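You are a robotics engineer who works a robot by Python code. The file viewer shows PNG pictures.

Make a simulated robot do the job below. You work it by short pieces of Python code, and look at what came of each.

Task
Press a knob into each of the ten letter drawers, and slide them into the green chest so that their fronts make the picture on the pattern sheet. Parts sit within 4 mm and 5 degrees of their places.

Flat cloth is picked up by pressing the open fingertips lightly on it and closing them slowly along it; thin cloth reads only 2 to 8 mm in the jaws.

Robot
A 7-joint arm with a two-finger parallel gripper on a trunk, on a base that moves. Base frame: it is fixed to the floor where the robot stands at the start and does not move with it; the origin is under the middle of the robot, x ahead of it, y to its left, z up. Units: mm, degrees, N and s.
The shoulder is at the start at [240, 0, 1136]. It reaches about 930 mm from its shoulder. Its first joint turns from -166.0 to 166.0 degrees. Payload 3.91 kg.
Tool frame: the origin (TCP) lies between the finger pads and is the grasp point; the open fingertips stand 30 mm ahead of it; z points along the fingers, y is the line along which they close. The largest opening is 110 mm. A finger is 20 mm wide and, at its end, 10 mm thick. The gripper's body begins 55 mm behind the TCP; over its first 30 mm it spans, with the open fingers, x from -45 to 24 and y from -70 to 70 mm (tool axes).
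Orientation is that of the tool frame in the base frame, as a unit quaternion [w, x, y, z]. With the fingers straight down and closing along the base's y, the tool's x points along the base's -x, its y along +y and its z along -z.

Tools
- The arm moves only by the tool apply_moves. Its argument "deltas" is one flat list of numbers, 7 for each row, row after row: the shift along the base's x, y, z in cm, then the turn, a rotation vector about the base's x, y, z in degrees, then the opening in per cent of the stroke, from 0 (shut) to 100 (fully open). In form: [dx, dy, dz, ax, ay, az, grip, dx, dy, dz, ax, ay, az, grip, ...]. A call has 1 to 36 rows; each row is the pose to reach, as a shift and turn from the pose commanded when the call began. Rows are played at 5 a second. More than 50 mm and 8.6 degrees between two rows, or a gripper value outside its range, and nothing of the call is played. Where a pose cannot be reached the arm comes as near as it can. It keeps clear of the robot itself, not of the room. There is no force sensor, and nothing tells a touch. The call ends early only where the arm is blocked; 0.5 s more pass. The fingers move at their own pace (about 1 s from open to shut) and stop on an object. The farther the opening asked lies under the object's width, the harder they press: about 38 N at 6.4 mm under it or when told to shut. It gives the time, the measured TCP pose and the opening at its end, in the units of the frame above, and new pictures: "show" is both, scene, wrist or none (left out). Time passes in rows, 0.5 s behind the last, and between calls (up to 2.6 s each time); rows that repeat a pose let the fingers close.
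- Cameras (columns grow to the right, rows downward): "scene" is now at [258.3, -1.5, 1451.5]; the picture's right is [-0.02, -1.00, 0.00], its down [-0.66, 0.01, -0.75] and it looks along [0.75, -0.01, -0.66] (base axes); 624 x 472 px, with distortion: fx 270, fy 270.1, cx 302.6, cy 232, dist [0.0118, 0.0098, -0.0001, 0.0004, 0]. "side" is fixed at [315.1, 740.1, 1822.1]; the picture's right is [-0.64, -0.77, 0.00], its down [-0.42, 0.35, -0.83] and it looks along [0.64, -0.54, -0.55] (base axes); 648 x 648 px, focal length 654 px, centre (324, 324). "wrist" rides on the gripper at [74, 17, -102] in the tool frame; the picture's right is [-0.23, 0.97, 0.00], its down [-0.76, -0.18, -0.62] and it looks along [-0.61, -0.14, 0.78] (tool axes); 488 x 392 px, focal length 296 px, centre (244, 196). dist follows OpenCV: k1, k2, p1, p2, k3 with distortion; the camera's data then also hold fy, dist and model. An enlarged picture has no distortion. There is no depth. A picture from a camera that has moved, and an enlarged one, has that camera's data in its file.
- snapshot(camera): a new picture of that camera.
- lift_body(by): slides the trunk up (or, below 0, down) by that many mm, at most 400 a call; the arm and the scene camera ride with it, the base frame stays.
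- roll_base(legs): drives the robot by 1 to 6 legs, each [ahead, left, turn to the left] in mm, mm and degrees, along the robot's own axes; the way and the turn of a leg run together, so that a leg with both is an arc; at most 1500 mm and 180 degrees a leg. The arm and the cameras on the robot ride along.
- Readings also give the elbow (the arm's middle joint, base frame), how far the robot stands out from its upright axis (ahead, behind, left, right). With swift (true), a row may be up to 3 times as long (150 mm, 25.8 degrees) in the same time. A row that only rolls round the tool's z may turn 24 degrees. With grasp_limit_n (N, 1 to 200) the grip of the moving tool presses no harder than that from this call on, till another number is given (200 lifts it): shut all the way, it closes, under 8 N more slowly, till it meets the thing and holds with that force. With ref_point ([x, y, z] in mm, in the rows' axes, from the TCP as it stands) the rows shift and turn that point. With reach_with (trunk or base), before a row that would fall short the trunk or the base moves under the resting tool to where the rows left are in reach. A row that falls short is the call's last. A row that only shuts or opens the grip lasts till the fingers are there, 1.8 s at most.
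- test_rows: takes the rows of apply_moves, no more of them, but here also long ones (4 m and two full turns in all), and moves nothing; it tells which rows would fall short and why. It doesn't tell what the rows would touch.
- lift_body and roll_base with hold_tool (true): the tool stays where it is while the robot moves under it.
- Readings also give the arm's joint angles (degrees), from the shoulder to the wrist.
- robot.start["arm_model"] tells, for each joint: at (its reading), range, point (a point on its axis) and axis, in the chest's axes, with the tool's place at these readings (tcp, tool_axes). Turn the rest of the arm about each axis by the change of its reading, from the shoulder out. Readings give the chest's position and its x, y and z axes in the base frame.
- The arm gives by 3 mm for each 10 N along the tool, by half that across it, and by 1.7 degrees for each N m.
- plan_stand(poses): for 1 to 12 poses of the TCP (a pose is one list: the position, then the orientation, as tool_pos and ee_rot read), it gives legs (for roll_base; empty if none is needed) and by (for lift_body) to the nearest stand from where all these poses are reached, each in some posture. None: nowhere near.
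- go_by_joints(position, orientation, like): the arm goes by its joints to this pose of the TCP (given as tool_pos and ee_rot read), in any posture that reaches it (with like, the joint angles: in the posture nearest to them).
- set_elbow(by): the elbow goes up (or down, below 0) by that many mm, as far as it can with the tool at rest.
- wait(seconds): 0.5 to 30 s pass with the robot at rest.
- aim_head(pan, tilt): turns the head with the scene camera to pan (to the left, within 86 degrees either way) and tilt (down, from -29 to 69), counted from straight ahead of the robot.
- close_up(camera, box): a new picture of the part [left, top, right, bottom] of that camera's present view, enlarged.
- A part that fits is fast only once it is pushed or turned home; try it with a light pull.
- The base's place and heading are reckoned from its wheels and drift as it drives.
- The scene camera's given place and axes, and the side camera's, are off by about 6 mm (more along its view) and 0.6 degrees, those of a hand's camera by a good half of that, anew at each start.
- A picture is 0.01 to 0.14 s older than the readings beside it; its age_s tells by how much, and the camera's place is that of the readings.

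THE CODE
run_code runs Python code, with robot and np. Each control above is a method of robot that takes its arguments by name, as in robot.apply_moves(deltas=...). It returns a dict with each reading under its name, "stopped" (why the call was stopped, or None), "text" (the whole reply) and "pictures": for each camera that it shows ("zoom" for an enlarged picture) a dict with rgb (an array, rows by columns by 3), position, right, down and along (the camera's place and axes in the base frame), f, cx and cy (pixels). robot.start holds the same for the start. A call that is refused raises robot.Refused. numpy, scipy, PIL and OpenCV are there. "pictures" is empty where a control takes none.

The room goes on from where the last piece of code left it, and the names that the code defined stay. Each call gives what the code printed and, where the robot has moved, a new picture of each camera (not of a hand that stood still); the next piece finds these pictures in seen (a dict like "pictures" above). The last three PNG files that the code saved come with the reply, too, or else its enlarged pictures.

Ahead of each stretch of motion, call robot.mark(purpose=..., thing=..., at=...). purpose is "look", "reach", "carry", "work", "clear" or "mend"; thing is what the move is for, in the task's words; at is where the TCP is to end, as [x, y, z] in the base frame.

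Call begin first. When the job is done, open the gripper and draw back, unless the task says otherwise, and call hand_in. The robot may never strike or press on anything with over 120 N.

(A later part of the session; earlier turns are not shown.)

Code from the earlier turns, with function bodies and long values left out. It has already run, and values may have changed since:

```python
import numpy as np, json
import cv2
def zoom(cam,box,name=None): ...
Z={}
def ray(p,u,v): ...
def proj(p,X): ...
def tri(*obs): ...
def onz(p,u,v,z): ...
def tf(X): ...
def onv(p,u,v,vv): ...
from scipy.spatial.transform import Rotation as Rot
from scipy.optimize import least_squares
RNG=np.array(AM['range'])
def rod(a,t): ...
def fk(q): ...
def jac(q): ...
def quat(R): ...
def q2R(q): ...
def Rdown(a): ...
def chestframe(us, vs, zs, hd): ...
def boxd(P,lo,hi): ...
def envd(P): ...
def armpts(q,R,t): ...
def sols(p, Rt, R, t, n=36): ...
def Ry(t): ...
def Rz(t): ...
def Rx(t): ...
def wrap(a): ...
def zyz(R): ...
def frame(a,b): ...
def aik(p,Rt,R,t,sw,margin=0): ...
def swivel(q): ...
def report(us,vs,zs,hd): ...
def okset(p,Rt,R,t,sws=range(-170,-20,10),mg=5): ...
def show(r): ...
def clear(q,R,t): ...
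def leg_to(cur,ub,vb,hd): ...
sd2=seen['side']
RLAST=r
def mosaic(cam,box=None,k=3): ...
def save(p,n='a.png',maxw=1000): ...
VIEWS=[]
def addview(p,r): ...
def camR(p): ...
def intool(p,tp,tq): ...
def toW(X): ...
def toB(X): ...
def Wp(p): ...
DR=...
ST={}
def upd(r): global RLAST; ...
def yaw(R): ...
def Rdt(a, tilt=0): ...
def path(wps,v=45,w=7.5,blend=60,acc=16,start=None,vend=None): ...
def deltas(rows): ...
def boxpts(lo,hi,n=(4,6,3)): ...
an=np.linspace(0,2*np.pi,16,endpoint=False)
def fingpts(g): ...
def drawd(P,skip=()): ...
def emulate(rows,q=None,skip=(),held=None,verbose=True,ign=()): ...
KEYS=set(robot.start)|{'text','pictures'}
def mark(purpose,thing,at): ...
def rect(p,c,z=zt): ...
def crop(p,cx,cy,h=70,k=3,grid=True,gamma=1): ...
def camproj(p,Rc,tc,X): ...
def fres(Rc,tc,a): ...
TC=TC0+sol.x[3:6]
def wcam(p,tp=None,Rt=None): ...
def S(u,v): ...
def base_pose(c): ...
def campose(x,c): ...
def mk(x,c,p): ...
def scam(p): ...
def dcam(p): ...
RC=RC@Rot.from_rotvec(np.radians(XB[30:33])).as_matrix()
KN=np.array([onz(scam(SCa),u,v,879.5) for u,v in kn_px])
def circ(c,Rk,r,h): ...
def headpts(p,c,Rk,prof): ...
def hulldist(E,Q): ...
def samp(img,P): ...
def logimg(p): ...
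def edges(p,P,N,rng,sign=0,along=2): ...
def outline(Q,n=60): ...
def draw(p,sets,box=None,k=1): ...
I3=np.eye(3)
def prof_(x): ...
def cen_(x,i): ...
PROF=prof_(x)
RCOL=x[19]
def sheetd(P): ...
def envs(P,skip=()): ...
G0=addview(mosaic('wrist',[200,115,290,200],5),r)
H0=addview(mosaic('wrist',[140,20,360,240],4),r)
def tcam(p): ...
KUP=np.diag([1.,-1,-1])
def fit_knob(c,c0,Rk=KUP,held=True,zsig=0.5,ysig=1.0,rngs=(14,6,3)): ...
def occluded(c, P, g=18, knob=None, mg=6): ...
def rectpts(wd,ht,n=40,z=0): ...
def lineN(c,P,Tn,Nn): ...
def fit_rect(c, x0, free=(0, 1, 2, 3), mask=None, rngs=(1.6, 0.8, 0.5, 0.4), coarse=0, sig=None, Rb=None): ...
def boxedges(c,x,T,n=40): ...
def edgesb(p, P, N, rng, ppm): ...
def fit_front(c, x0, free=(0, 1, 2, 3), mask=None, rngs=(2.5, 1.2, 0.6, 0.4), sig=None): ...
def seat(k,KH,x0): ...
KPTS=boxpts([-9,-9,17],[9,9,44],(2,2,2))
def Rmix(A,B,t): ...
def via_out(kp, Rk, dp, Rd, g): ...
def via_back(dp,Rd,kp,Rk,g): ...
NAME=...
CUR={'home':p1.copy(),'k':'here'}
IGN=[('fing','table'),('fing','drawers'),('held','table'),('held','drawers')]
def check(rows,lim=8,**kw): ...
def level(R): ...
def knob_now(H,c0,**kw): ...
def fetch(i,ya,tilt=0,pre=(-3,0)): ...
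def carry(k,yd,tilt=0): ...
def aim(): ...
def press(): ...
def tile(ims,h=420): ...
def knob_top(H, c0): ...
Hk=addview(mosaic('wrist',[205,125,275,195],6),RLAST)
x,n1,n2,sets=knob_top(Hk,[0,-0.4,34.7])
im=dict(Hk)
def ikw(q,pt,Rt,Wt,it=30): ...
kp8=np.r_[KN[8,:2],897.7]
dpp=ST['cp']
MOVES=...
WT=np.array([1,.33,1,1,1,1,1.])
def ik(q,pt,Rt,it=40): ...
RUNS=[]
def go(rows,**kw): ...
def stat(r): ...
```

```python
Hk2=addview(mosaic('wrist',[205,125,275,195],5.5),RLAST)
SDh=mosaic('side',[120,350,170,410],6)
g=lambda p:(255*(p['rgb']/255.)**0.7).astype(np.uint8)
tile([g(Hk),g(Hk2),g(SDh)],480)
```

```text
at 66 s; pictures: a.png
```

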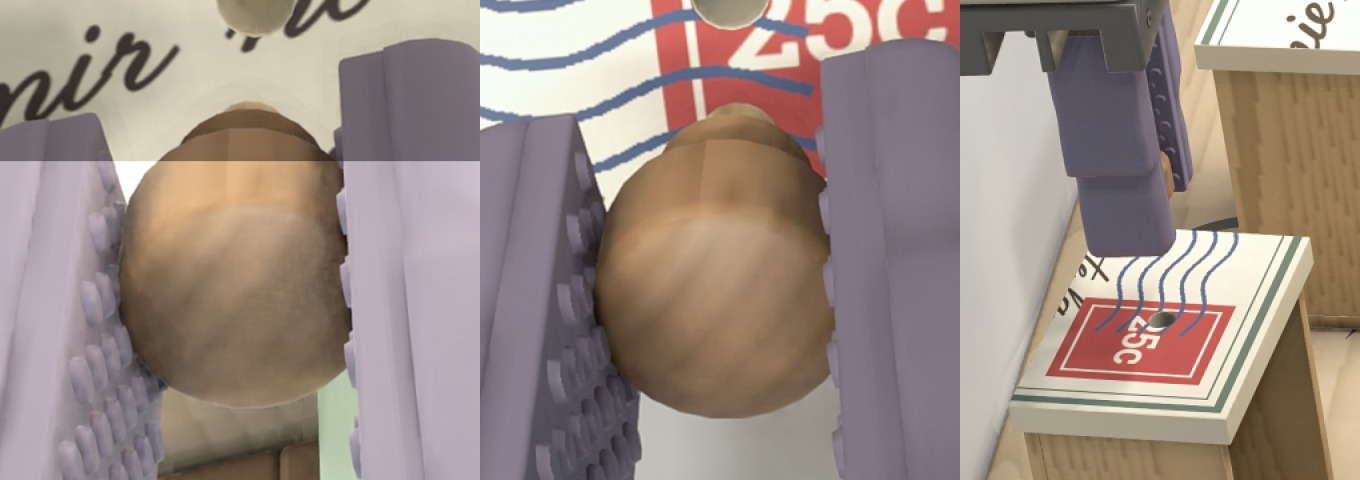

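```python
np.set_printoptions(precision=2,suppress=True,linewidth=160)
COL=[(RCOL,0),(RCOL,1.5)]
def edgesm(p,P,N,rng):
    return edges(p,P,N,rng,sign=0)
def knob6(H,x0=(0,-0.4,34.6,0,0),zsig=0.4,peg=None,rngs=(16,8,4,3)):
    # in the tool frame: shoulder point and lean (deg) of the down axis towards +x, +y
    c=tcam(H);k=c['f']/1480;x=np.array(x0,float);x0=x.copy()
    def Rk(x): return Rot.from_rotvec(np.radians([-x[4],x[3],0])).as_matrix()@KUP
    for rng in rngs:
        Q=headpts(c,x[:3],Rk(x),PROF);Qn=headpts(c,x[:3],Rk(x),COL);P,N=outline(Q,140)
        ok=((hulldist(P,Qn)>4*k)|(N[:,1]>0))&(np.abs(N[:,0])<0.85);E,g=edgesm(c,P[ok],N[ok],rng*k+1);E=E[g>0.06]
        P,N=outline(Qn,120);ok=(N[:,1]<-0.6)&(np.abs(N[:,0])>0.33)&(hulldist(P,Q)>(1 if rng<10 else -4)*k);E2,g=edgesm(c,P[ok],N[ok],rng*k*0.7+1);E2=E2[g>0.06]
        def f(x): return np.r_[hulldist(E,headpts(c,x[:3],Rk(x),PROF))/k,hulldist(E2,headpts(c,x[:3],Rk(x),COL))/k]
        def ff(x):
            r=f(x);sc=max(0.7,rng/6);r=np.sign(r)*sc*np.sqrt(np.log1p((r/sc)**2));return np.r_[r/0.7,(x[2]-x0[2])/zsig*3,x[4]/0.3,(x[1]+0.4)/0.3]
        x=least_squares(ff,x).x
    return x,float(np.median(np.abs(f(x)))),[(E,(0,255,0)),(E2,(0,255,255)),(outline(headpts(c,x[:3],Rk(x),PROF),40)[0],(255,0,0)),(outline(headpts(c,x[:3],Rk(x),COL),30)[0],(255,0,255))]
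ims=[]
for n,H,x0 in (('here',H0,0),('gr',G0,0),('pend',Hk,0),('25c',Hk2,4)):
    for zs in (0.4,10):
        x,e,sets=knob6(H,(0,-0.4,34.6,x0,0),zsig=zs);print(n,zs,x,e)
    if n in('pend','25c'): ims.append(draw(H,sets,k=1.5))
tile(ims,560)
```

```text
here 0.4 [-0.44 -0.31 34.78 -1.49 -0.22] 0.25147978714338615
here 10 [-1.09 -0.51 36.26  0.43  0.21] 0.16810894548490174
gr 0.4 [-0.29 -0.28 34.74 -0.79 -0.13] 0.1728564790519674
gr 10 [-0.52 -0.35 35.26 -0.18  0.08] 0.15331750828183854
pend 0.4 [-0.82 -0.42 34.49  0.97  0.59] 0.4015981294710341
pend 10 [-0.55 -0.34 33.9   0.57  0.43] 0.36085401595539346
25c 0.4 [-0.88 -0.7  34.36  5.46  0.55] 0.570700131689837
25c 10 [-0.02 -0.34 32.77  3.83  0.72] 0.363358047637815
at 66 s; pictures: a.png
```

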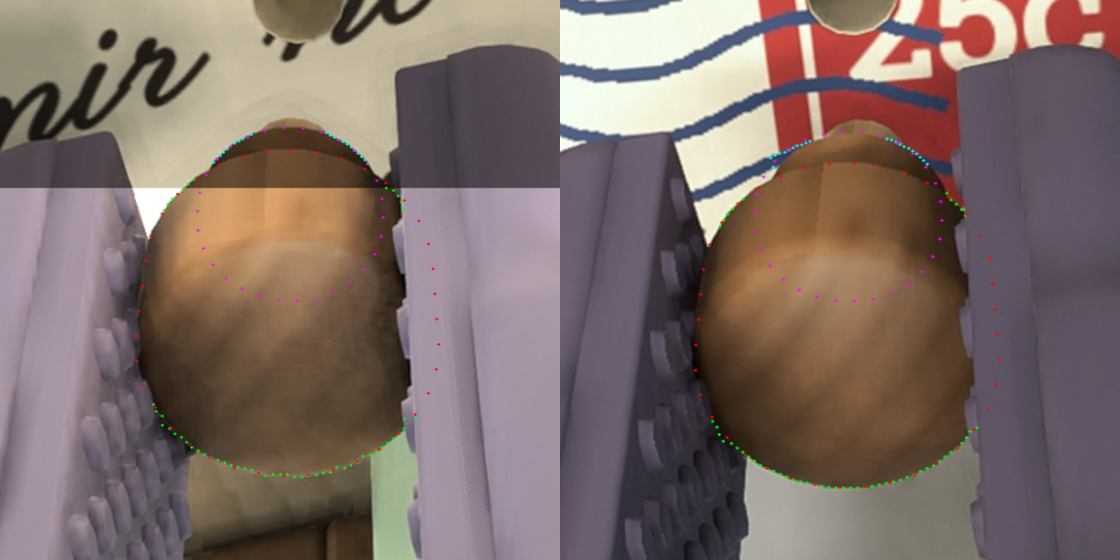

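```python
def aim(x0=None):
    k=CUR['k'];H=addview(mosaic('wrist',[100,0,400,250],3),RLAST);Hk=addview(mosaic('wrist',[200,120,280,200],4.7),RLAST);R=ST['cRot'];L=level(R)
    dn=R.T@[0,0,-1.];t0=np.degrees(np.arctan2(dn[0],dn[2]))
    x0=np.r_[R.T@L@CUR['KH'],t0,0] if x0 is None else x0
    y,e1,s1=knob6(Hk,x0,zsig=1.0);kt=y[:3];c=wcam(H,ST['cp'],R)
    x,e,sets,cnt=fit_front(c,[*DR[k][0],DR[k][1],DR[k][2],57,8.3],mask=lambda a:occluded(H,a,knob=kt),rngs=(4,2.5,1.2,0.6,0.4),sig=[9,9,1,3,1,1,1])
    home=x[:3]-R@kt;print(' knob in tool',y,round(e1,2),'lean off',round(y[3]-t0,1),'front',x[:4],'res',round(e,3),cnt,'shift',(home-ST['cp']))
    hole=proj(c,circ(x[:3],I3,3.4,0)[::6]);CUR.update(home=home,x=x,KH=L.T@R@kt,y=y,lean=y[3]-t0,ok=(e<0.08 and e1<0.8 and np.sort(cnt)[1]>8 and abs(y[3]-t0)<2.5),img2=draw(H,sets+[(hole,(0,0,255))]),img4=draw(Hk,s1))
Rd=Rdt(-90,4.5);kt=np.array([-0.45,-0.5,33.6]);dp=CUR['x'][:3]+[0,0,20]-Rd@kt
rows=path([(dp,Rd,0)],v=12,w=3,acc=8);check([(p,R,15) for p,R,g in rows]+[(dp-[0,0,20],Rd,15)] if False else [(p,R,15) for p,R,g in rows],ign=IGN,held=KPTS)
print(emulate([(dp-[0,0,20],Rd,15)],verbose=False,ign=IGN)[1][('hand','chest')])
mark('carry','knob to the '+NAME['25c'],dp);go(rows)
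aim(np.r_[kt,4.5,0]);tile([CUR['img2'],CUR['img4']],480)
```

```text
plan 3 rows, end sw -80 {('hand', 'chest'): 27, ('hand', 'wall'): 17}
(9, 0)
t 66.9 p [ 890.36 1102.75 1005.7 ] err [ 1.32  0.95 -0.21] [ 0.11 -0.06 -0.04] g 16.5 q [-21  99  95  68 -99 -84 -13] sw -81 elbow z 1211 trunk 8.0  
 knob in tool [ 0.26 -0.45 32.83  5.67  0.46] 0.52 lean off 1.2 front [ 889.19 1104.83  953.4   -97.6 ] res 0.0 [0 0 0 0] shift [ -0.31   0.73 -19.75]
at 67 s; pictures: scene, wrist, side, a.png
```

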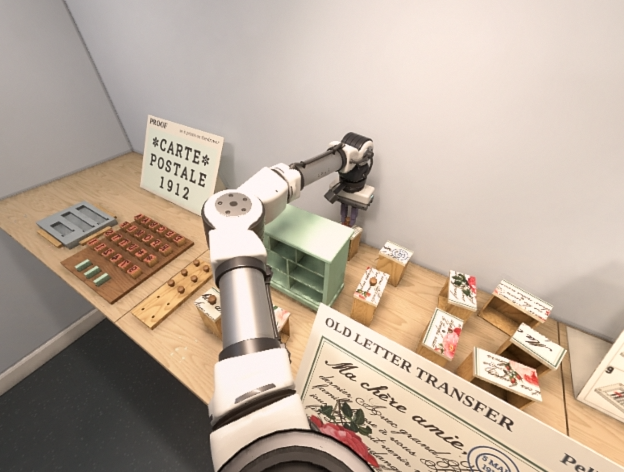

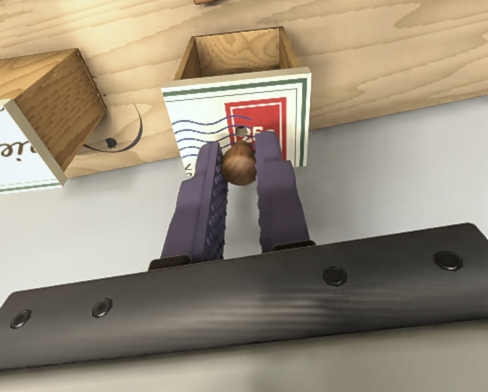

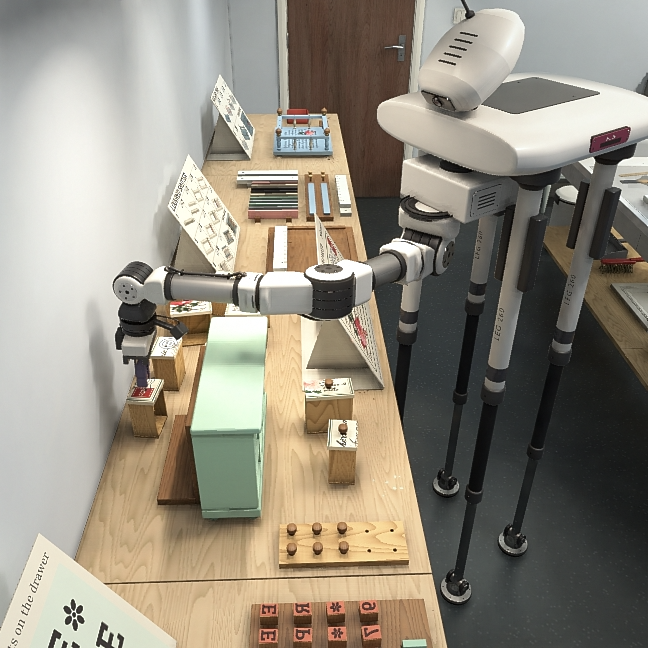

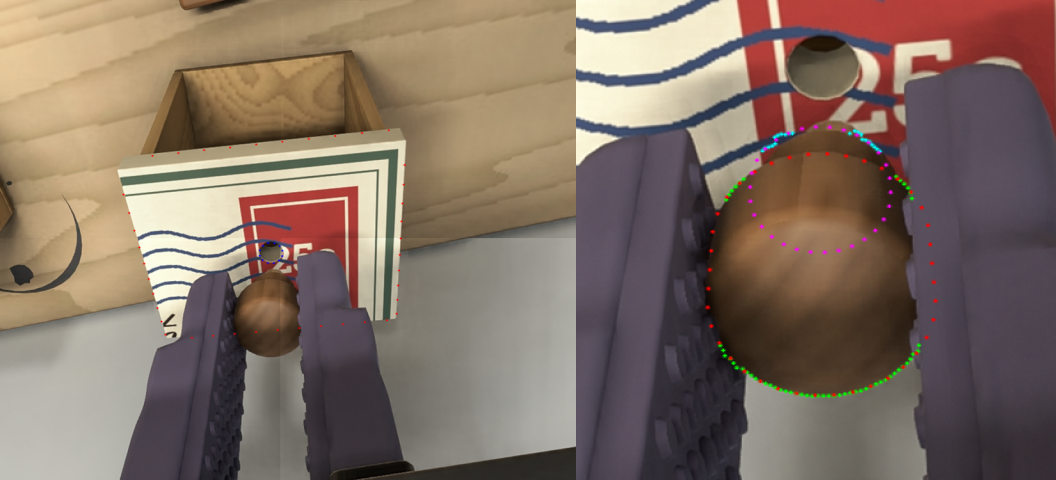

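```python
def occluded(c,P,g=18,knob=None,mg=6):
    t=tcam(c);bad=np.zeros(len(P),bool);mg=mg*c['f']/1480
    for s_ in(1,-1):
        for lo,hi in(([-10.5,s_*(g/2),8],[10.5,s_*(g/2+11),30.5]),([-10.5,s_*g/2,-55],[10.5,s_*(g/2+18),10])):
            bad|=hulldist(P,proj(t,boxpts(lo,hi,(2,2,2))))<mg
    bad|=hulldist(P,proj(t,boxpts([-45,-70,-70],[24,70,-55],(2,2,2))))<3*mg
    if knob is not None: bad|=hulldist(P,headpts(t,knob,KUP,PROF+[(RCOL,0),(3.5,-10)]))<mg
    h,w=c['rgb'].shape[:2];return bad|(P[:,0]<8)|(P[:,1]<8)|(P[:,0]>w-8)|(P[:,1]>h-8)
BODY=np.r_[boxpts([-45,-70,-85],[24,70,-55]),boxpts([-45,-60,-125],[35,60,-85]),np.array([74,17,-102])+boxpts([-17,-17,-32],[17,17,2],(3,3,3))@RC.T,np.concatenate([np.stack([r_*np.cos(an),r_*np.sin(an),0*an+z_],1) for r_,z_ in [(48,-130),(48,-160),(54,-185),(54,-230)]])]
aim(np.r_[kt,4.5,0])
CUR['home']=CUR['x'][:3]-ST['cRot']@kt;CUR['KH']=level(ST['cRot']).T@ST['cRot']@kt;print(CUR['home']-ST['cp'],emulate([(CUR['home'],Rd,15)],verbose=False,ign=IGN)[1][('hand','chest')])
tile([CUR['img2']],480)
```

```text
knob in tool [ 0.22 -0.44 32.85  5.47  0.46] 0.49 lean off 1.0 front [ 889.06 1104.39  953.21  -97.81] res 0.021 [40  0 32 23] shift [ -0.42   0.24 -19.93]
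[ -0.48  -0.49 -19.23] (16, 0)
at 67 s; pictures: a.png
```

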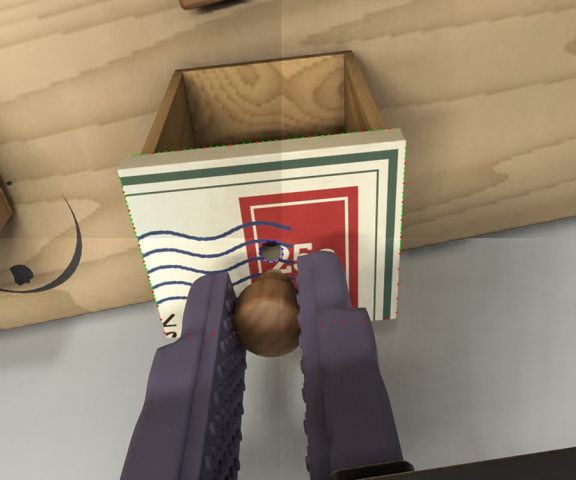

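```python
def press():
    h,R,k=CUR['home'],ST['cRot'],CUR['k'];assert CUR['ok']
    mark('work','press the knob into the '+NAME[k],h)
    r=go([(h+[0,0,z],R,0) for z in (24,16,11,7.5,4.5,1.5,-1.5,-4.5,-7.5) if z<ST['cp'][2]-h[2]-2.5])
    H=addview(mosaic('wrist',[100,0,400,260],3),r);Hk=addview(mosaic('wrist',[200,120,280,200],4.7),r);L=level(R)
    y,e1,s1=knob6(Hk,CUR['y'],zsig=1.0)
    c=wcam(H,h,R);x,e,sets,cnt=fit_front(c,CUR['x'],mask=lambda a:occluded(H,a,knob=y[:3]),rngs=(4,2.5,1.2,0.6,0.4))
    d=R.T@(x[:3]-h);print(' SEAT front in tool',d,'knob',y,'yaw',round(x[3],1),'res',round(e,3),cnt)
    rd=(y[:3]-TC)/np.linalg.norm(y[:3]-TC);off=np.linalg.norm(np.cross(d-y[:3],rd))
    CUR['img3']=draw(H,sets);CUR['img5']=draw(Hk,s1);CUR['seated']=off<0.7 and abs(d[2]-y[2])<2 and ST['p'][2]-h[2]<1.8
    DR[k][0]=np.r_[CUR['x'][:2],DR[k][0][2]];DR[k][1]=x[3];print(' off the ray',round(off,2),'seated',CUR['seated'])
CUR['home']=CUR['home']+[0,0.3,-0.3]
press();tile([CUR['img3'],CUR['img5']],400)
```

```text
t 68.8 p [ 888.34 1101.44  990.2 ] err [-0.22 -0.16 11.32] [ 0.84  0.34 -0.02] g 16.5 q [-22  97  96  69 -98 -82 -14] sw -81 elbow z 1204 trunk 8.0  
 SEAT front in tool [ 0.53 -2.06 37.74] knob [-0.94 -0.59 31.88  7.14  0.7 ] yaw -97.7 res 0.027 [40  0 27 19]
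 off the ray 4.26 seated False
at 69 s; pictures: scene, wrist, side, a.png
```

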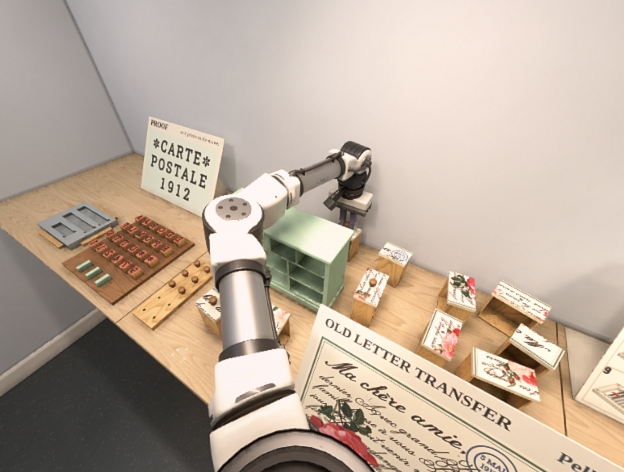

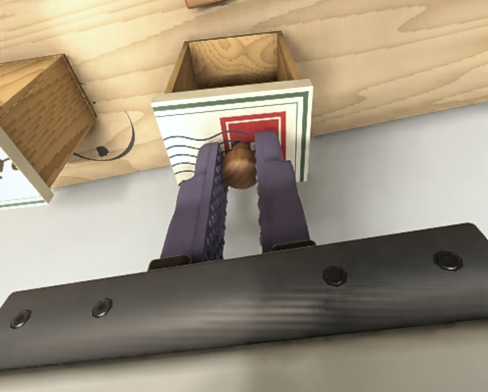

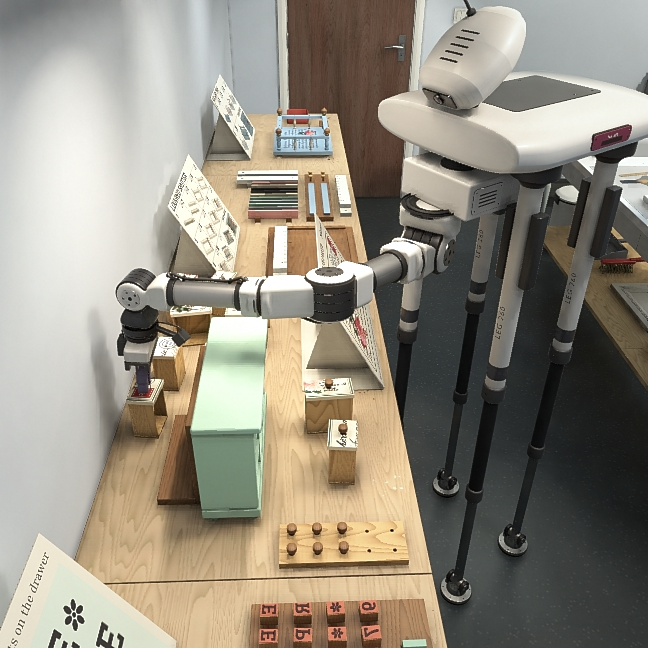

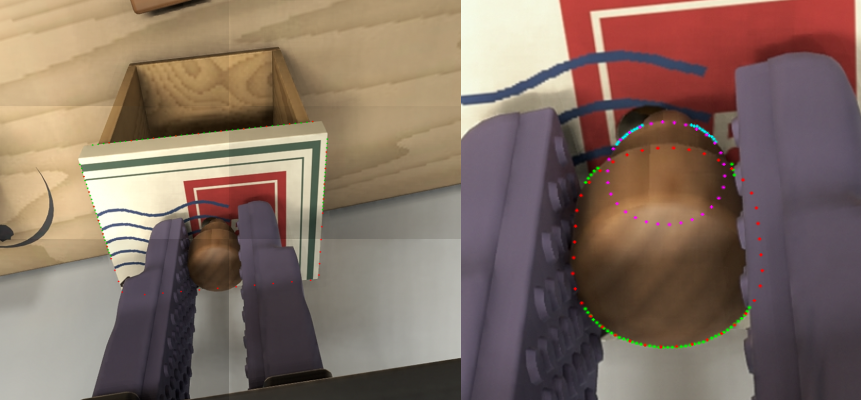

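```python
def aim2(y0,zsig=1.0):
    # close-range aim: shift that puts the knob's axis on the hole
    k=CUR['k'];R=ST['cRot'];H=addview(mosaic('wrist',[100,0,400,260],3),RLAST);Hk=addview(mosaic('wrist',[200,120,280,200],4.7),RLAST)
    y,e1,s1=knob6(Hk,y0,zsig=zsig);c=wcam(H,ST['cp'],R)
    x,e,sets,cnt=fit_front(c,CUR['x'],mask=lambda a:occluded(H,a,knob=y[:3]),rngs=(3,2,1.2,0.6,0.4))
    home=x[:3]-R@y[:3];print(' knob',y,round(e1,2),'front',x[:4],round(e,3),cnt,'shift',home-ST['cp'])
    hole=proj(wcam(Hk,ST['cp'],R),circ(x[:3],I3,3.4,0)[::4])
    CUR.update(home=home,x=x,y=y,img2=draw(H,sets),img4=draw(Hk,s1+[(hole,(0,0,255))]),ok=e<0.08 and e1<0.8)
y=np.array([-0.94,-0.59,31.9,7,0.5]);Rd=Rdt(-90,6);hole=CUR['home']+ST['cRot']@[0.53,-2.06,37.74];hole[2]=CUR['x'][2]
dp=hole+[0,0,8.5]-Rd@y[:3];print(dp-CUR['home'])
mark('mend','knob that landed on the rim of the hole in the '+NAME['25c'],dp)
go([(CUR['home']+[0,0,1],ST['cRot'],0),(CUR['home']+[0,0,6.5],Rmix(ST['cRot'],Rd,0.5),0),(dp,Rd,0)])
aim2(y);tile([CUR['img2'],CUR['img4']],480)
```

```text
[ 1.47 -1.84  6.97]
t 69.8 p [ 889.99 1100.15  993.  ] err [-0.04  0.39 -0.34] [ 0.05 -0.03  0.02] g 16.5 q [-23  98  95  71 -97 -82 -14] sw -82 elbow z 1205 trunk 8.0  
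 knob [-0.47 -0.37 30.46  4.95  0.61] 0.28 front [ 891.5  1106.13  948.85  -97.73] 0.024 [40  0 27 33] shift [  1.1    2.72 -14.24]
at 70 s; pictures: scene, wrist, side, a.png
```

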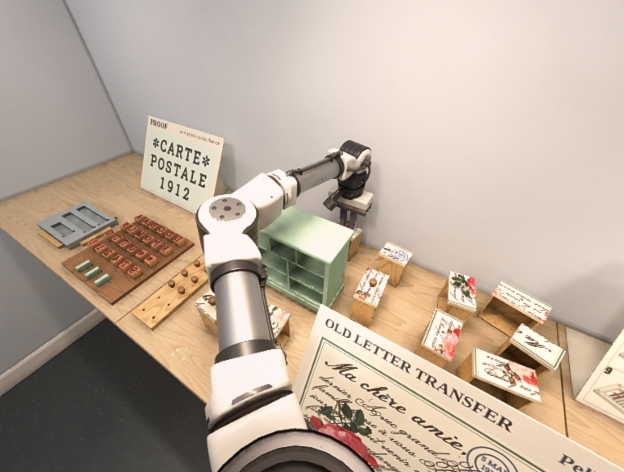

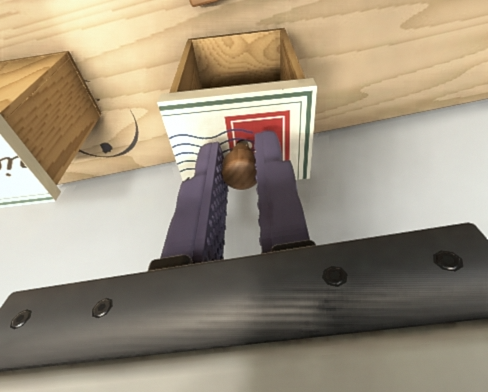

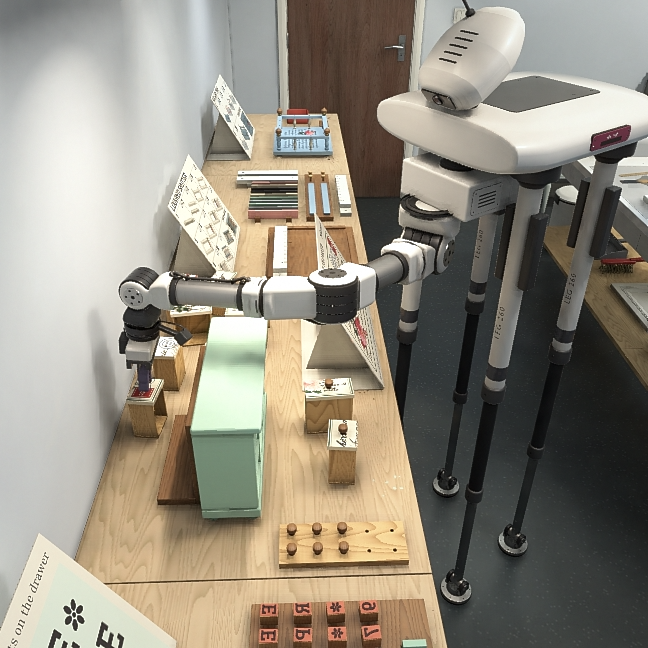

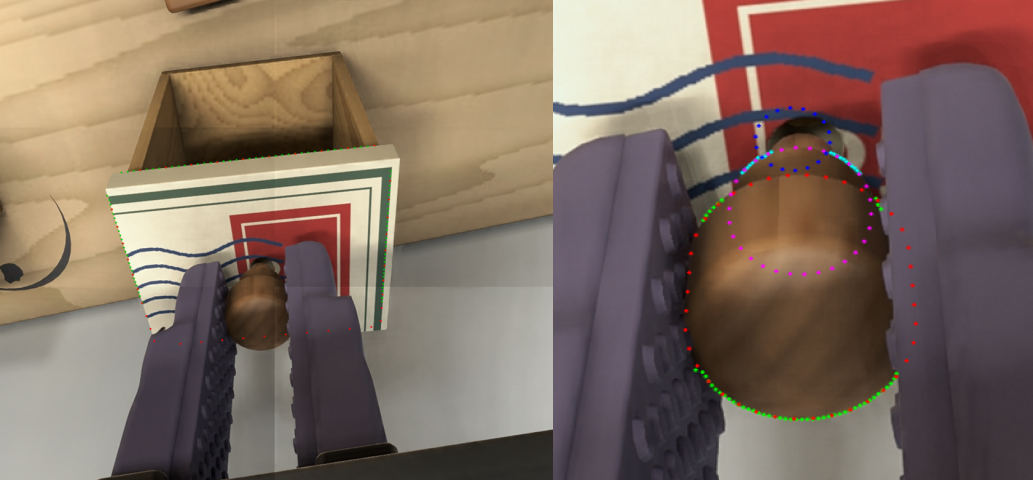

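```python
def boxedges(c,x,T,n=40,flag=False):
    P,Tn,Nn=rectpts(x[4],x[5],n);R=Rz(np.radians(x[3]));P=P@R.T+x[:3];Tn=Tn@R.T;Nn=Nn@R.T
    near=((c['position']-P)*Nn).sum(1)>0;P=P-np.outer(near,[0,0,T]);o=lineN(c,P,Tn,Nn);return (*o,near) if flag else o
def fit_front(c,x0,free=(0,1,2,3),mask=None,rngs=(2.5,1.2,0.6,0.4),sig=None):
    x=np.array(x0,float);x0=x.copy();free=list(free);ppm=c['f']/np.linalg.norm(x[:3]-c['position']);h,w=c['rgb'].shape[:2]
    L=logimg(c);qb={'L':L[...,2:3]};qc={'L':(L[...,2]-L[...,0])[...,None]}
    for rng in rngs:
        a,n,near=boxedges(c,x,x[6],flag=True);ok=(a[:,0]>8)&(a[:,1]>8)&(a[:,0]<w-8)&(a[:,1]<h-8)
        if mask: ok&=~mask(a)
        rr=max(2,rng*ppm);E1,g1=edges(qc,a,n,rr,sign=-1,along=0.5*ppm);E2,g2=edges(qb,a,n,rr,sign=-1,along=0.5*ppm)
        E=np.where(near[:,None],E1,E2);g=np.where(near,g1,g2);idx=np.where(ok&(g>0.03))[0];E=E[idx];sc=max(1,rng*3)
        def f(y):
            z=x.copy();z[free]=y;a,n=boxedges(c,z,z[6]);r=((E-a[idx])*n[idx]).sum(1)/ppm/0.1
            r=np.sign(r)*sc*np.sqrt(np.log1p((r/sc)**2))
            return r if sig is None else np.r_[r,(z-x0)/np.array(sig)*3]
        s_=least_squares(f,x[free]);x[free]=s_.x
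    return x,float(np.median(np.abs(s_.fun))*0.1),[(E,(0,200,0)),(boxedges(c,x,x[6])[0][::4],(255,0,0))],np.bincount(idx//40,minlength=4)
def hole_px(c,X,rng=1.3):
    # hole rim seen directly: returns its centre on the plane z=X[2]
    X=np.array(X,float);ppm=c['f']/np.linalg.norm(X-c['position'])
    for r_ in (rng,0.5,0.3):
        P=proj(c,circ(X,I3,3.3,0));N=P-proj(c,X);N/=np.linalg.norm(N,axis=1)[:,None];E,g=edges(c,P,N,max(2,r_*ppm),along=1)
        W_=np.array([onz(c,u,v,X[2]) for u,v in E[g>0.08]])
        s_=least_squares(lambda y:(np.linalg.norm(W_[:,:2]-y,axis=1)-3.3)/0.08,X[:2],loss='cauchy',f_scale=max(1,r_*3));X[:2]=s_.x
    return X,float(np.median(np.abs(s_.fun))*0.08)
CUR['x']=np.array([889.5,1104.6,953.2,-97.7,75,57,8.3])
aim2(CUR['y']);tile([CUR['img2'],CUR['img4']],480)
for i,p in enumerate(VIEWS[-12:]): print(i-12,p['rgb'].shape,toW(p['tp']))
```

```text
knob [-0.32 -0.32 30.16  4.52  0.53] 0.23 front [ 890.01 1104.61  952.73  -97.76] 0.028 [40  0 27 38] shift [ -0.35   1.37 -10.66]
-12 (750, 900, 3) [ 888.85 1104.01 1018.  ]
-11 (385, 385, 3) [ 888.85 1104.01 1018.  ]
-10 (750, 900, 3) [ 890.36 1102.75 1005.7 ]
-9 (376, 376, 3) [ 890.36 1102.75 1005.7 ]
-8 (750, 900, 3) [ 890.36 1102.75 1005.7 ]
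-7 (376, 376, 3) [ 890.36 1102.75 1005.7 ]
-6 (780, 900, 3) [ 888.34 1101.44  990.2 ]
-5 (376, 376, 3) [ 888.34 1101.44  990.2 ]
-4 (780, 900, 3) [ 889.99 1100.15  993.  ]
-3 (376, 376, 3) [ 889.99 1100.15  993.  ]
-2 (780, 900, 3) [ 889.99 1100.15  993.  ]
-1 (376, 376, 3) [ 889.99 1100.15  993.  ]
at 70 s; pictures: a.png
```

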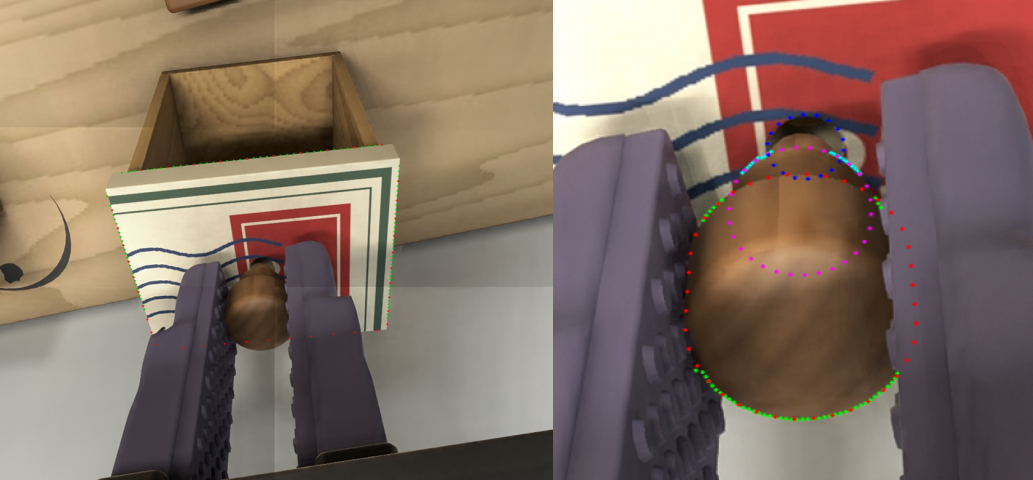

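```python
R_=ST['cRot'];p2=ST['cp']+[-0.4,0.85,0]
mark('mend','set the peg into the hole of the '+NAME['25c'],p2-[0,0,7.5])
go([(p2-[0,0,z],R_,0) for z in (1,3,5,7.5)])
aim2(CUR['y'],zsig=1);tile([CUR['img2'],CUR['img4']],480)
```

```text
t 70.9 p [ 889.06 1100.6   985.5 ] err [-0.57 -0.02 -0.34] [ 0.05 -0.03  0.02] g 16.5 q [-23  97  95  71 -97 -81 -14] sw -82 elbow z 1201 trunk 8.0  
 knob [-0.2  -0.27 29.93  4.39  0.58] 0.32 front [ 890.07 1104.18  952.36  -97.74] 0.026 [40  6 25 37] shift [ 0.16  0.24 -3.73]
at 71 s; pictures: scene, wrist, side, a.png
```

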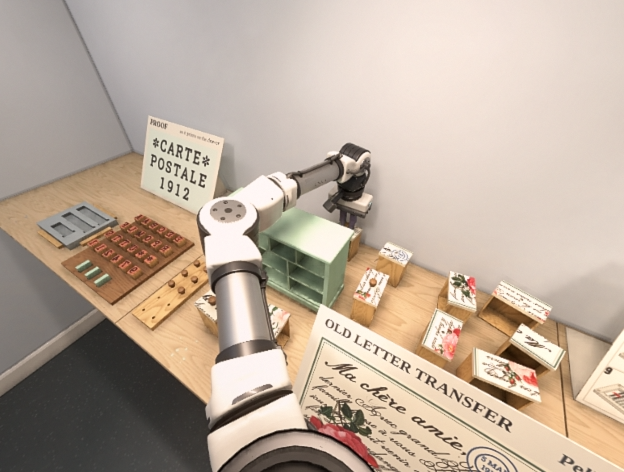

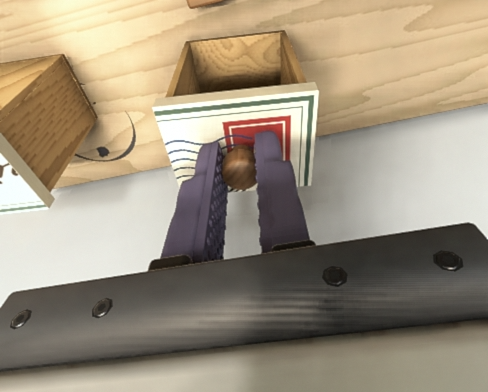

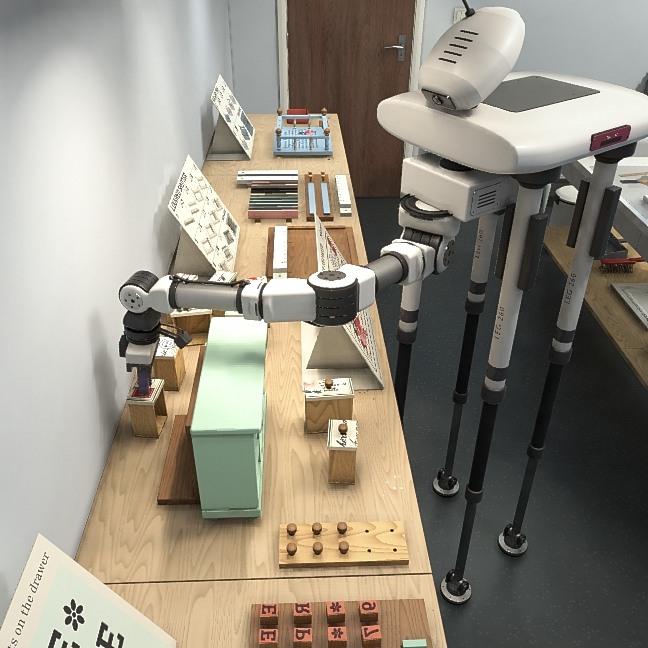

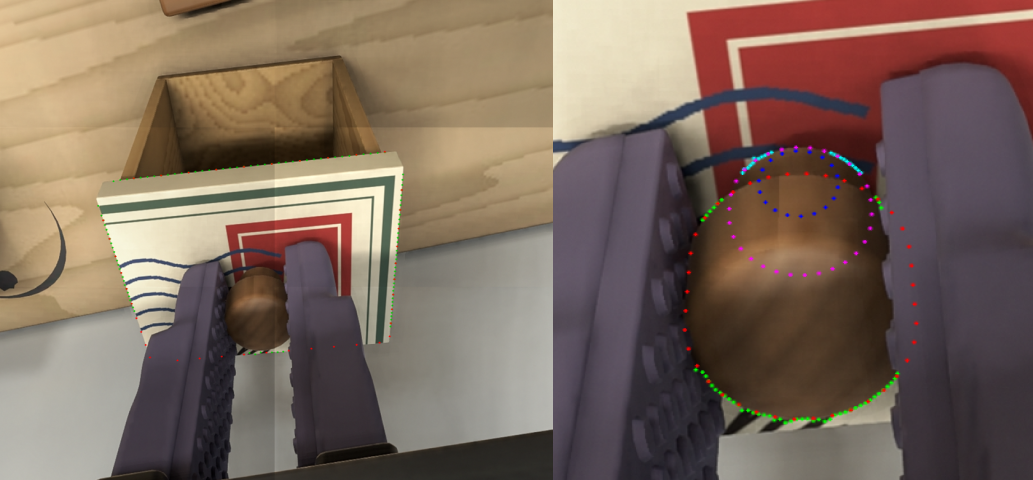

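```python
hole=CUR['x'][:3].copy();R_=ST['cRot'];p3=ST['cp']+[0.1,0.2,-1.8];Rn=Rdt(-90,3);hn=hole-Rn@[0,-0.4,35.3]
mark('mend','take the knob higher in the fingers, '+NAME['25c'],hn)
go([(p3,R_,0),(p3,R_,24),(hn,Rn,24),(hn,Rn,0)])
CUR['y']=np.array([0,-0.4,35,3,0.]);aim2(CUR['y'],zsig=2)
print('front in tool',Rn.T@(CUR['x'][:3]-ST['cp']))
tile([CUR['img2'],CUR['img4']],400)
```

```text
t 73.0 p [ 890.3  1102.83  986.8 ] err [ 0.63  0.5  -0.81] [-0.18 -0.04  0.07] g 16.5 q [-20  97  96  67 -98 -85 -13] sw -82 elbow z 1202 trunk 8.0  
 knob [-0.37 -0.3  33.17  5.47  0.01] 0.5 front [ 889.28 1104.98  953.84  -97.86] 0.042 [40  5 25 38] shift [-0.69  0.55 -0.67]
front in tool [-0.88  0.39 33.86]
at 73 s; pictures: scene, wrist, side, a.png
```

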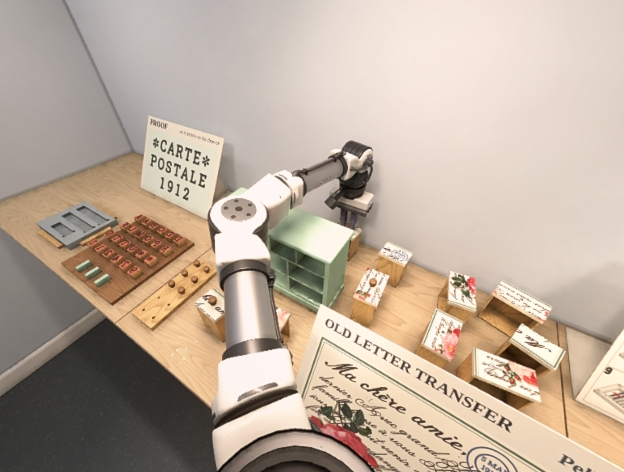

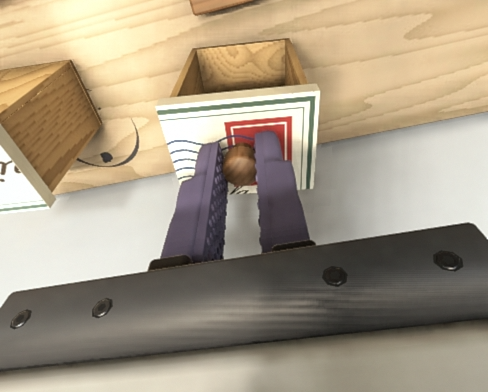

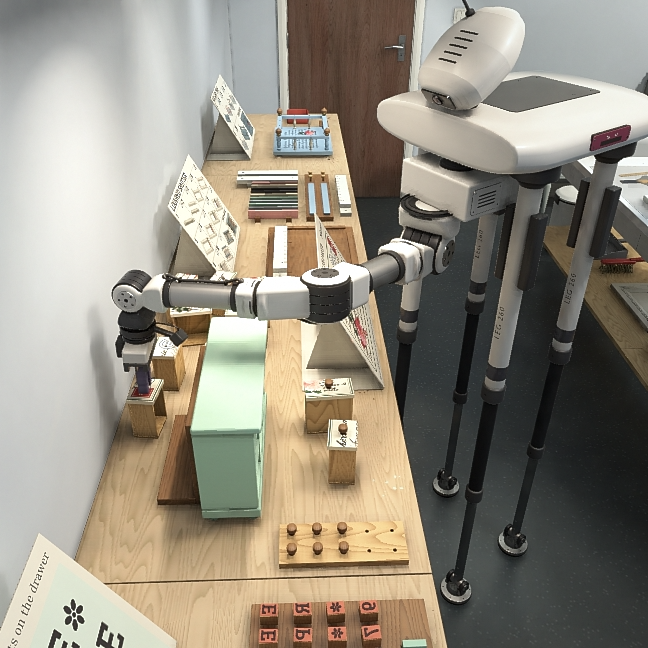

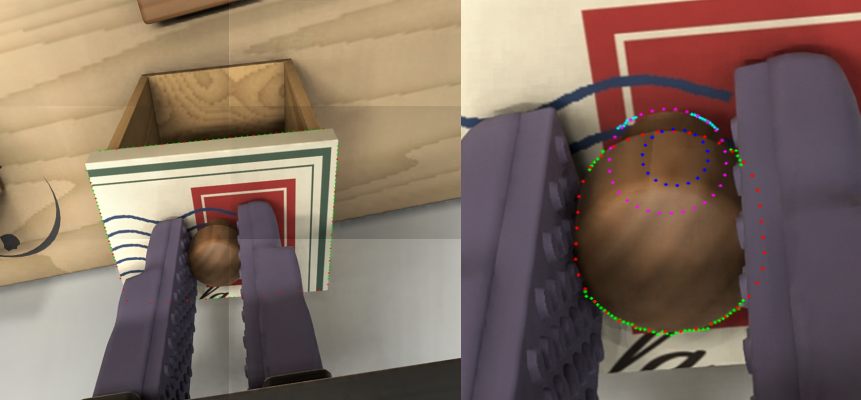

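```python
CUR['home']=ST['cp']+[-0.4,0.3,-1.0];CUR['ok']=True
press();tile([CUR['img3'],CUR['img5']],400)
```

```text
t 73.8 p [ 887.39 1102.6   986.9 ] err [-1.88 -0.03  7.79] [0.28 0.11 0.07] g 16.1 q [-20  96  96  67 -97 -84 -13] sw -82 elbow z 1200 trunk 8.0  
 SEAT front in tool [-0.85 -0.14 33.43] knob [-0.92 -0.18 32.98  2.98  0.36] yaw -97.6 res 0.025 [40  6 25 37]
 off the ray 0.29 seated True
at 74 s; pictures: scene, wrist, side, a.png
```

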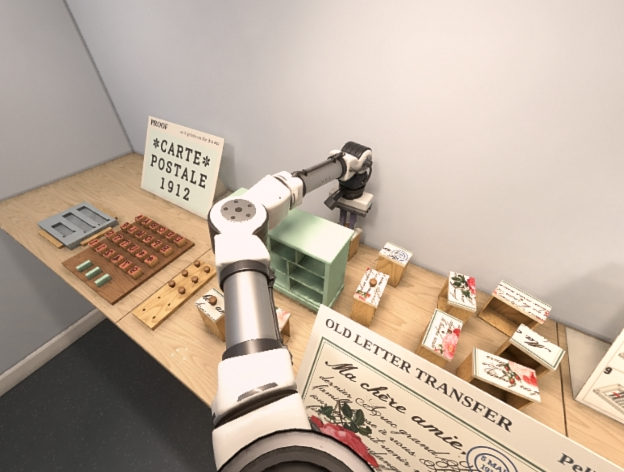

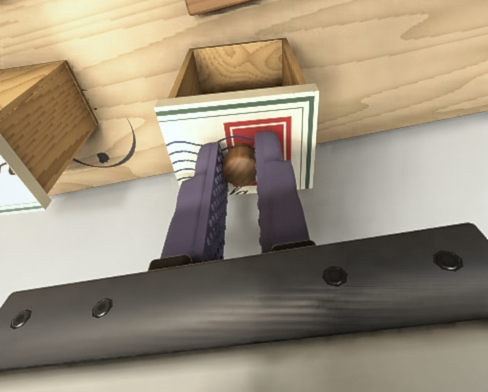

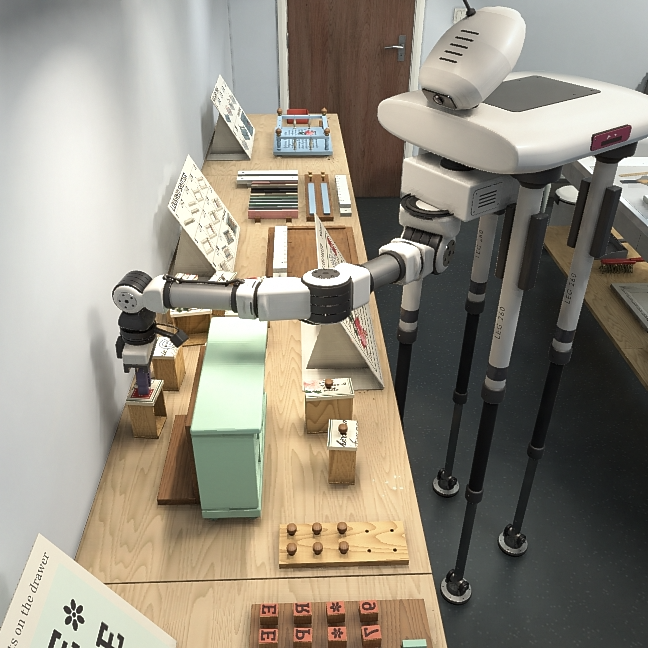

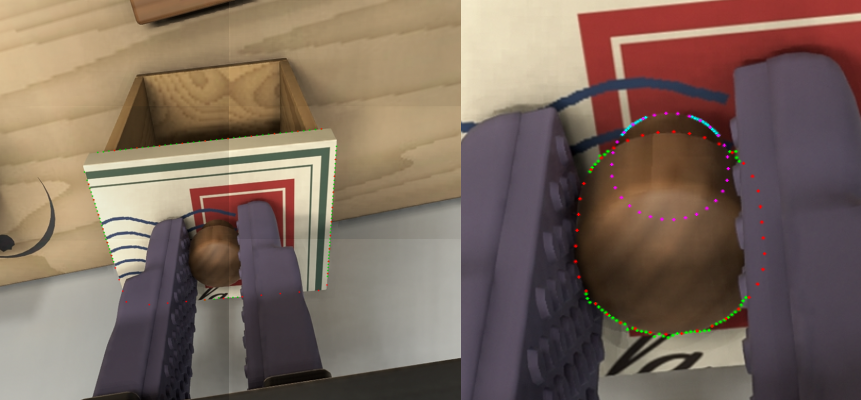

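```python
HOV=14
def carry(k,yd,tilt=0):
    Rk=ST['cRot'];kp=ST['cp']+CUR['dk'];Rd=Rdt(yd,tilt);dp=DR[k][0]+[0,0,HOV]-level(Rd)@CUR['KH']
    mark('reach','next knob on the tray',kp)
    r=robot.apply_moves(deltas=deltas([(kp,Rk,30),(kp,Rk,0)]));ST['cp'],ST['cg']=kp,0;upd(r);print(' grip',r['grip_width']);assert 14<r['grip_width']<19
    rows=path(via_out(kp,Rk,dp,Rd,0),vend=8);check([(p,R,15) for p,R,g in rows],ign=IGN,held=KPTS)
    mark('carry','knob to the '+NAME[k],dp);r=go(rows);CUR['k']=k
    aim()
def press():
    h,R,k=CUR['home'],ST['cRot'],CUR['k'];assert CUR['ok']
    mark('work','press the knob into the '+NAME[k],h)
    r=go([(h+[0,0,z],R,0) for z in (16,11,8,5.5,3.5) if z<ST['cp'][2]-h[2]-1.5])
    aim2(CUR['y']);d=CUR['home']-ST['cp'];assert d[2]>-5.3 and np.linalg.norm(d[:2])<1.3,'peg may not be in'
    h=ST['cp']+d*[0.6,0.6,1];h[2]=(h[2]+ST['cp'][2]-3.5)/2;CUR['home']=h
    r=go([(h+[0,0,z],R,0) for z in (1,-2,-5,-7.5)])
    H=addview(mosaic('wrist',[100,0,400,260],3),r);Hk=addview(mosaic('wrist',[200,120,280,200],4.7),r)
    y,e1,s1=knob6(Hk,CUR['y'],zsig=1.0)
    c=wcam(H,h,R);x,e,sets,cnt=fit_front(c,CUR['x'],mask=lambda a:occluded(H,a,knob=y[:3]),rngs=(2.5,1.2,0.6,0.4))
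    d=R.T@(x[:3]-h);print(' SEAT front in tool',d,'knob',y,'yaw',round(x[3],1),'res',round(e,3),cnt)
    rd=(y[:3]-TC)/np.linalg.norm(y[:3]-TC);off=np.linalg.norm(np.cross(d-y[:3],rd))
    CUR['img3']=draw(H,sets);CUR['img5']=draw(Hk,s1);CUR['seated']=off<0.7 and abs(d[2]-y[2])<2 and ST['p'][2]-h[2]<1.8
    DR[k][0]=np.r_[CUR['x'][:2],DR[k][0][2]];DR[k][1]=x[3];print(' off the ray',round(off,2),'seated',CUR['seated'])
CUR['home']=CUR['home']+[0,0,0.3]
fetch(7,-130);carry('ie',-90);tile([CUR['img2'],CUR['img4']],440)
```

```text
plan 24 rows, end sw -84 {('hand', 'chest'): 27, ('hand', 'wall'): 29}
t 80.2 p [582.36 714.44 897.1 ] err [-0.78  0.21 -0.6 ] [-0.07  0.25  0.22] g 37.0 q [-77  86  94  86 -86 -86  64] sw -90 elbow z 1132 trunk 8.0  
 knob vs wanted [ 0.93 -0.55 -0.33] res 0.29
 grip 16.2
 plan 26 rows, end sw -84 {}
t 86.8 p [1047.44 1086.79 1002.1 ] err [0.45 1.34 0.01] [-0.15 -0.05 -0.09] g 0.0 q [ -12  101   96   79 -102  -86  -33] sw -78 elbow z 1223 trunk 8.0  
 knob in tool [ 4.79 -0.4  34.67 37.17 -0.  ] 0.09 lean off 37.2 front [1045.95 1085.67  953.25   84.13] res 0.014 [ 0 40 36 30] shift [ -1.44   5.01 -14.18]
at 87 s; pictures: scene, wrist, side, a.png
```

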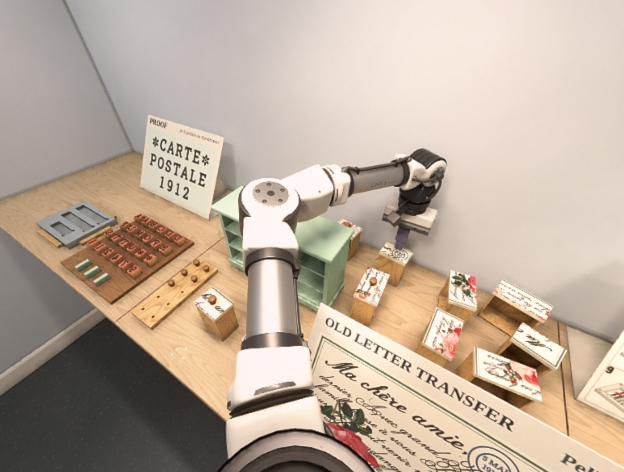

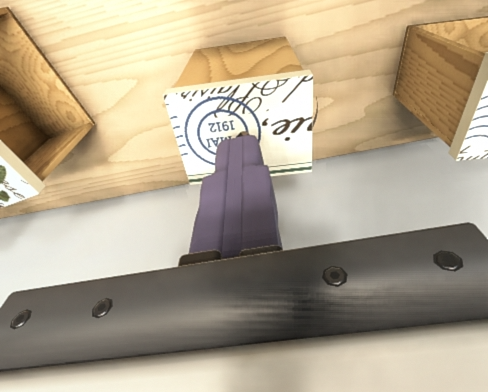

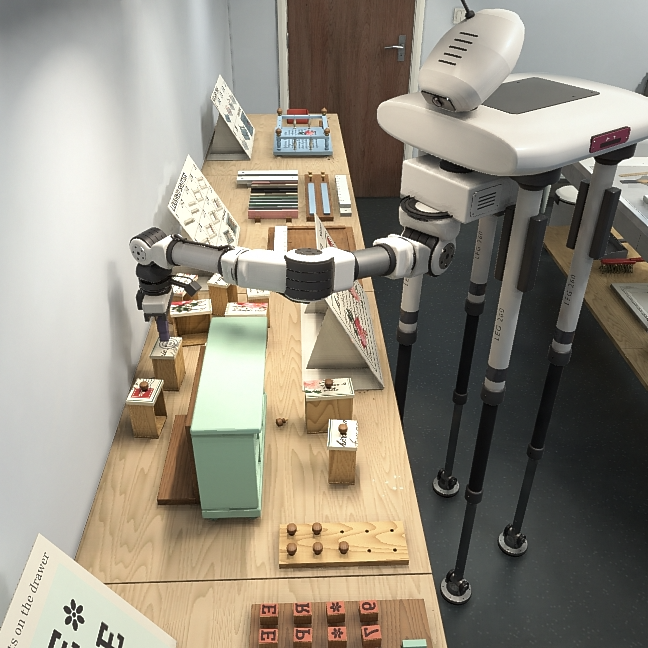

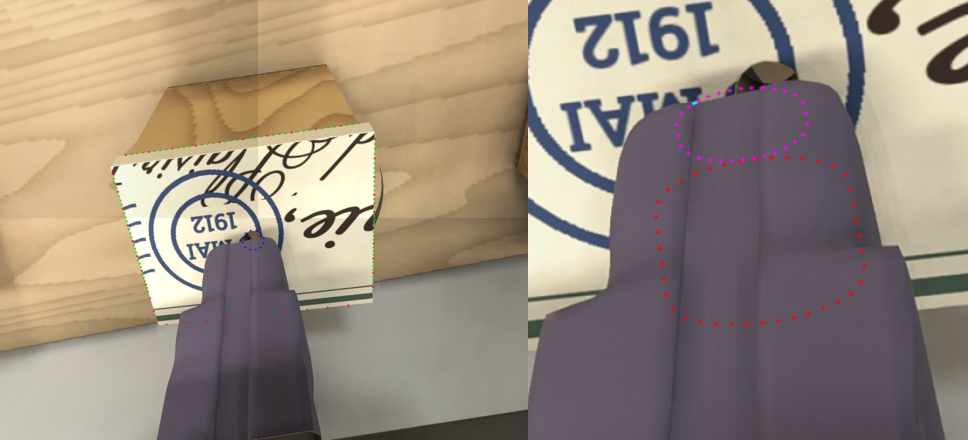

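```python
SDk=mosaic('side',[255,395,315,450],6);SDt=zoom('side',[272,480,415,600]);SDc=zoom('side',[140,300,300,530])
def flow(a,b,box):
    A=cv2.cvtColor(a['rgb'],cv2.COLOR_RGB2GRAY)[box[1]:box[3],box[0]:box[2]].astype(np.float32);B=cv2.cvtColor(b['rgb'],cv2.COLOR_RGB2GRAY)[box[1]:box[3],box[0]:box[2]].astype(np.float32)
    return np.array(cv2.phaseCorrelate(A,B,cv2.createHanningWindow(A.shape[::-1],cv2.CV_32F))[0])
print('tray',flow(Z['kn'],SDt,[10,380,200,470]),flow(Z['kn'],SDt,[520,380,645,470]),'chest',flow(Z['side_chest'],SDc,[250,540,470,640]),flow(Z['side_chest'],SDc,[380,320,480,400]))
print(onz(dcam(sd2),281,421,858))
q0,rows,q1,cR,ct=RUNS[-1];print(np.array([p for p,R,g in rows]))
tile([SDk['rgb'],SDt['rgb']],440)
```

```text
tray [-0.02  0.04] [ 0.36 -0.01] chest [ 0.6  -0.02] [0.03 0.04]
[888.54 825.11 858.  ]
[[ 582.95  713.17  906.59]
 [ 582.95  713.17  930.8 ]
 [ 582.95  713.17  970.06]
 [ 582.95  713.17 1014.16]
 [ 583.01  713.21 1058.25]
 [ 587.99  717.21 1101.72]
 [ 605.66  731.38 1138.98]
 [ 635.58  755.39 1159.79]
 [ 669.63  782.7  1165.  ]
 [ 704.03  810.3  1165.  ]
 [ 738.42  837.9  1165.  ]
 [ 772.82  865.49 1165.  ]
 [ 807.22  893.09 1165.  ]
 [ 841.62  920.68 1165.  ]
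 [ 876.01  948.28 1165.  ]
 [ 910.41  975.88 1165.  ]
 [ 944.81 1003.47 1165.  ]
 [ 979.2  1031.07 1165.  ]
 [1013.59 1058.66 1164.71]
 [1042.18 1081.59 1143.89]
 [1046.99 1085.45 1102.29]
 [1046.99 1085.45 1066.89]
 [1046.99 1085.45 1039.18]
 [1046.99 1085.45 1019.15]
 [1046.99 1085.45 1006.81]
 [1046.99 1085.45 1002.09]]
at 87 s; pictures: a.png
```

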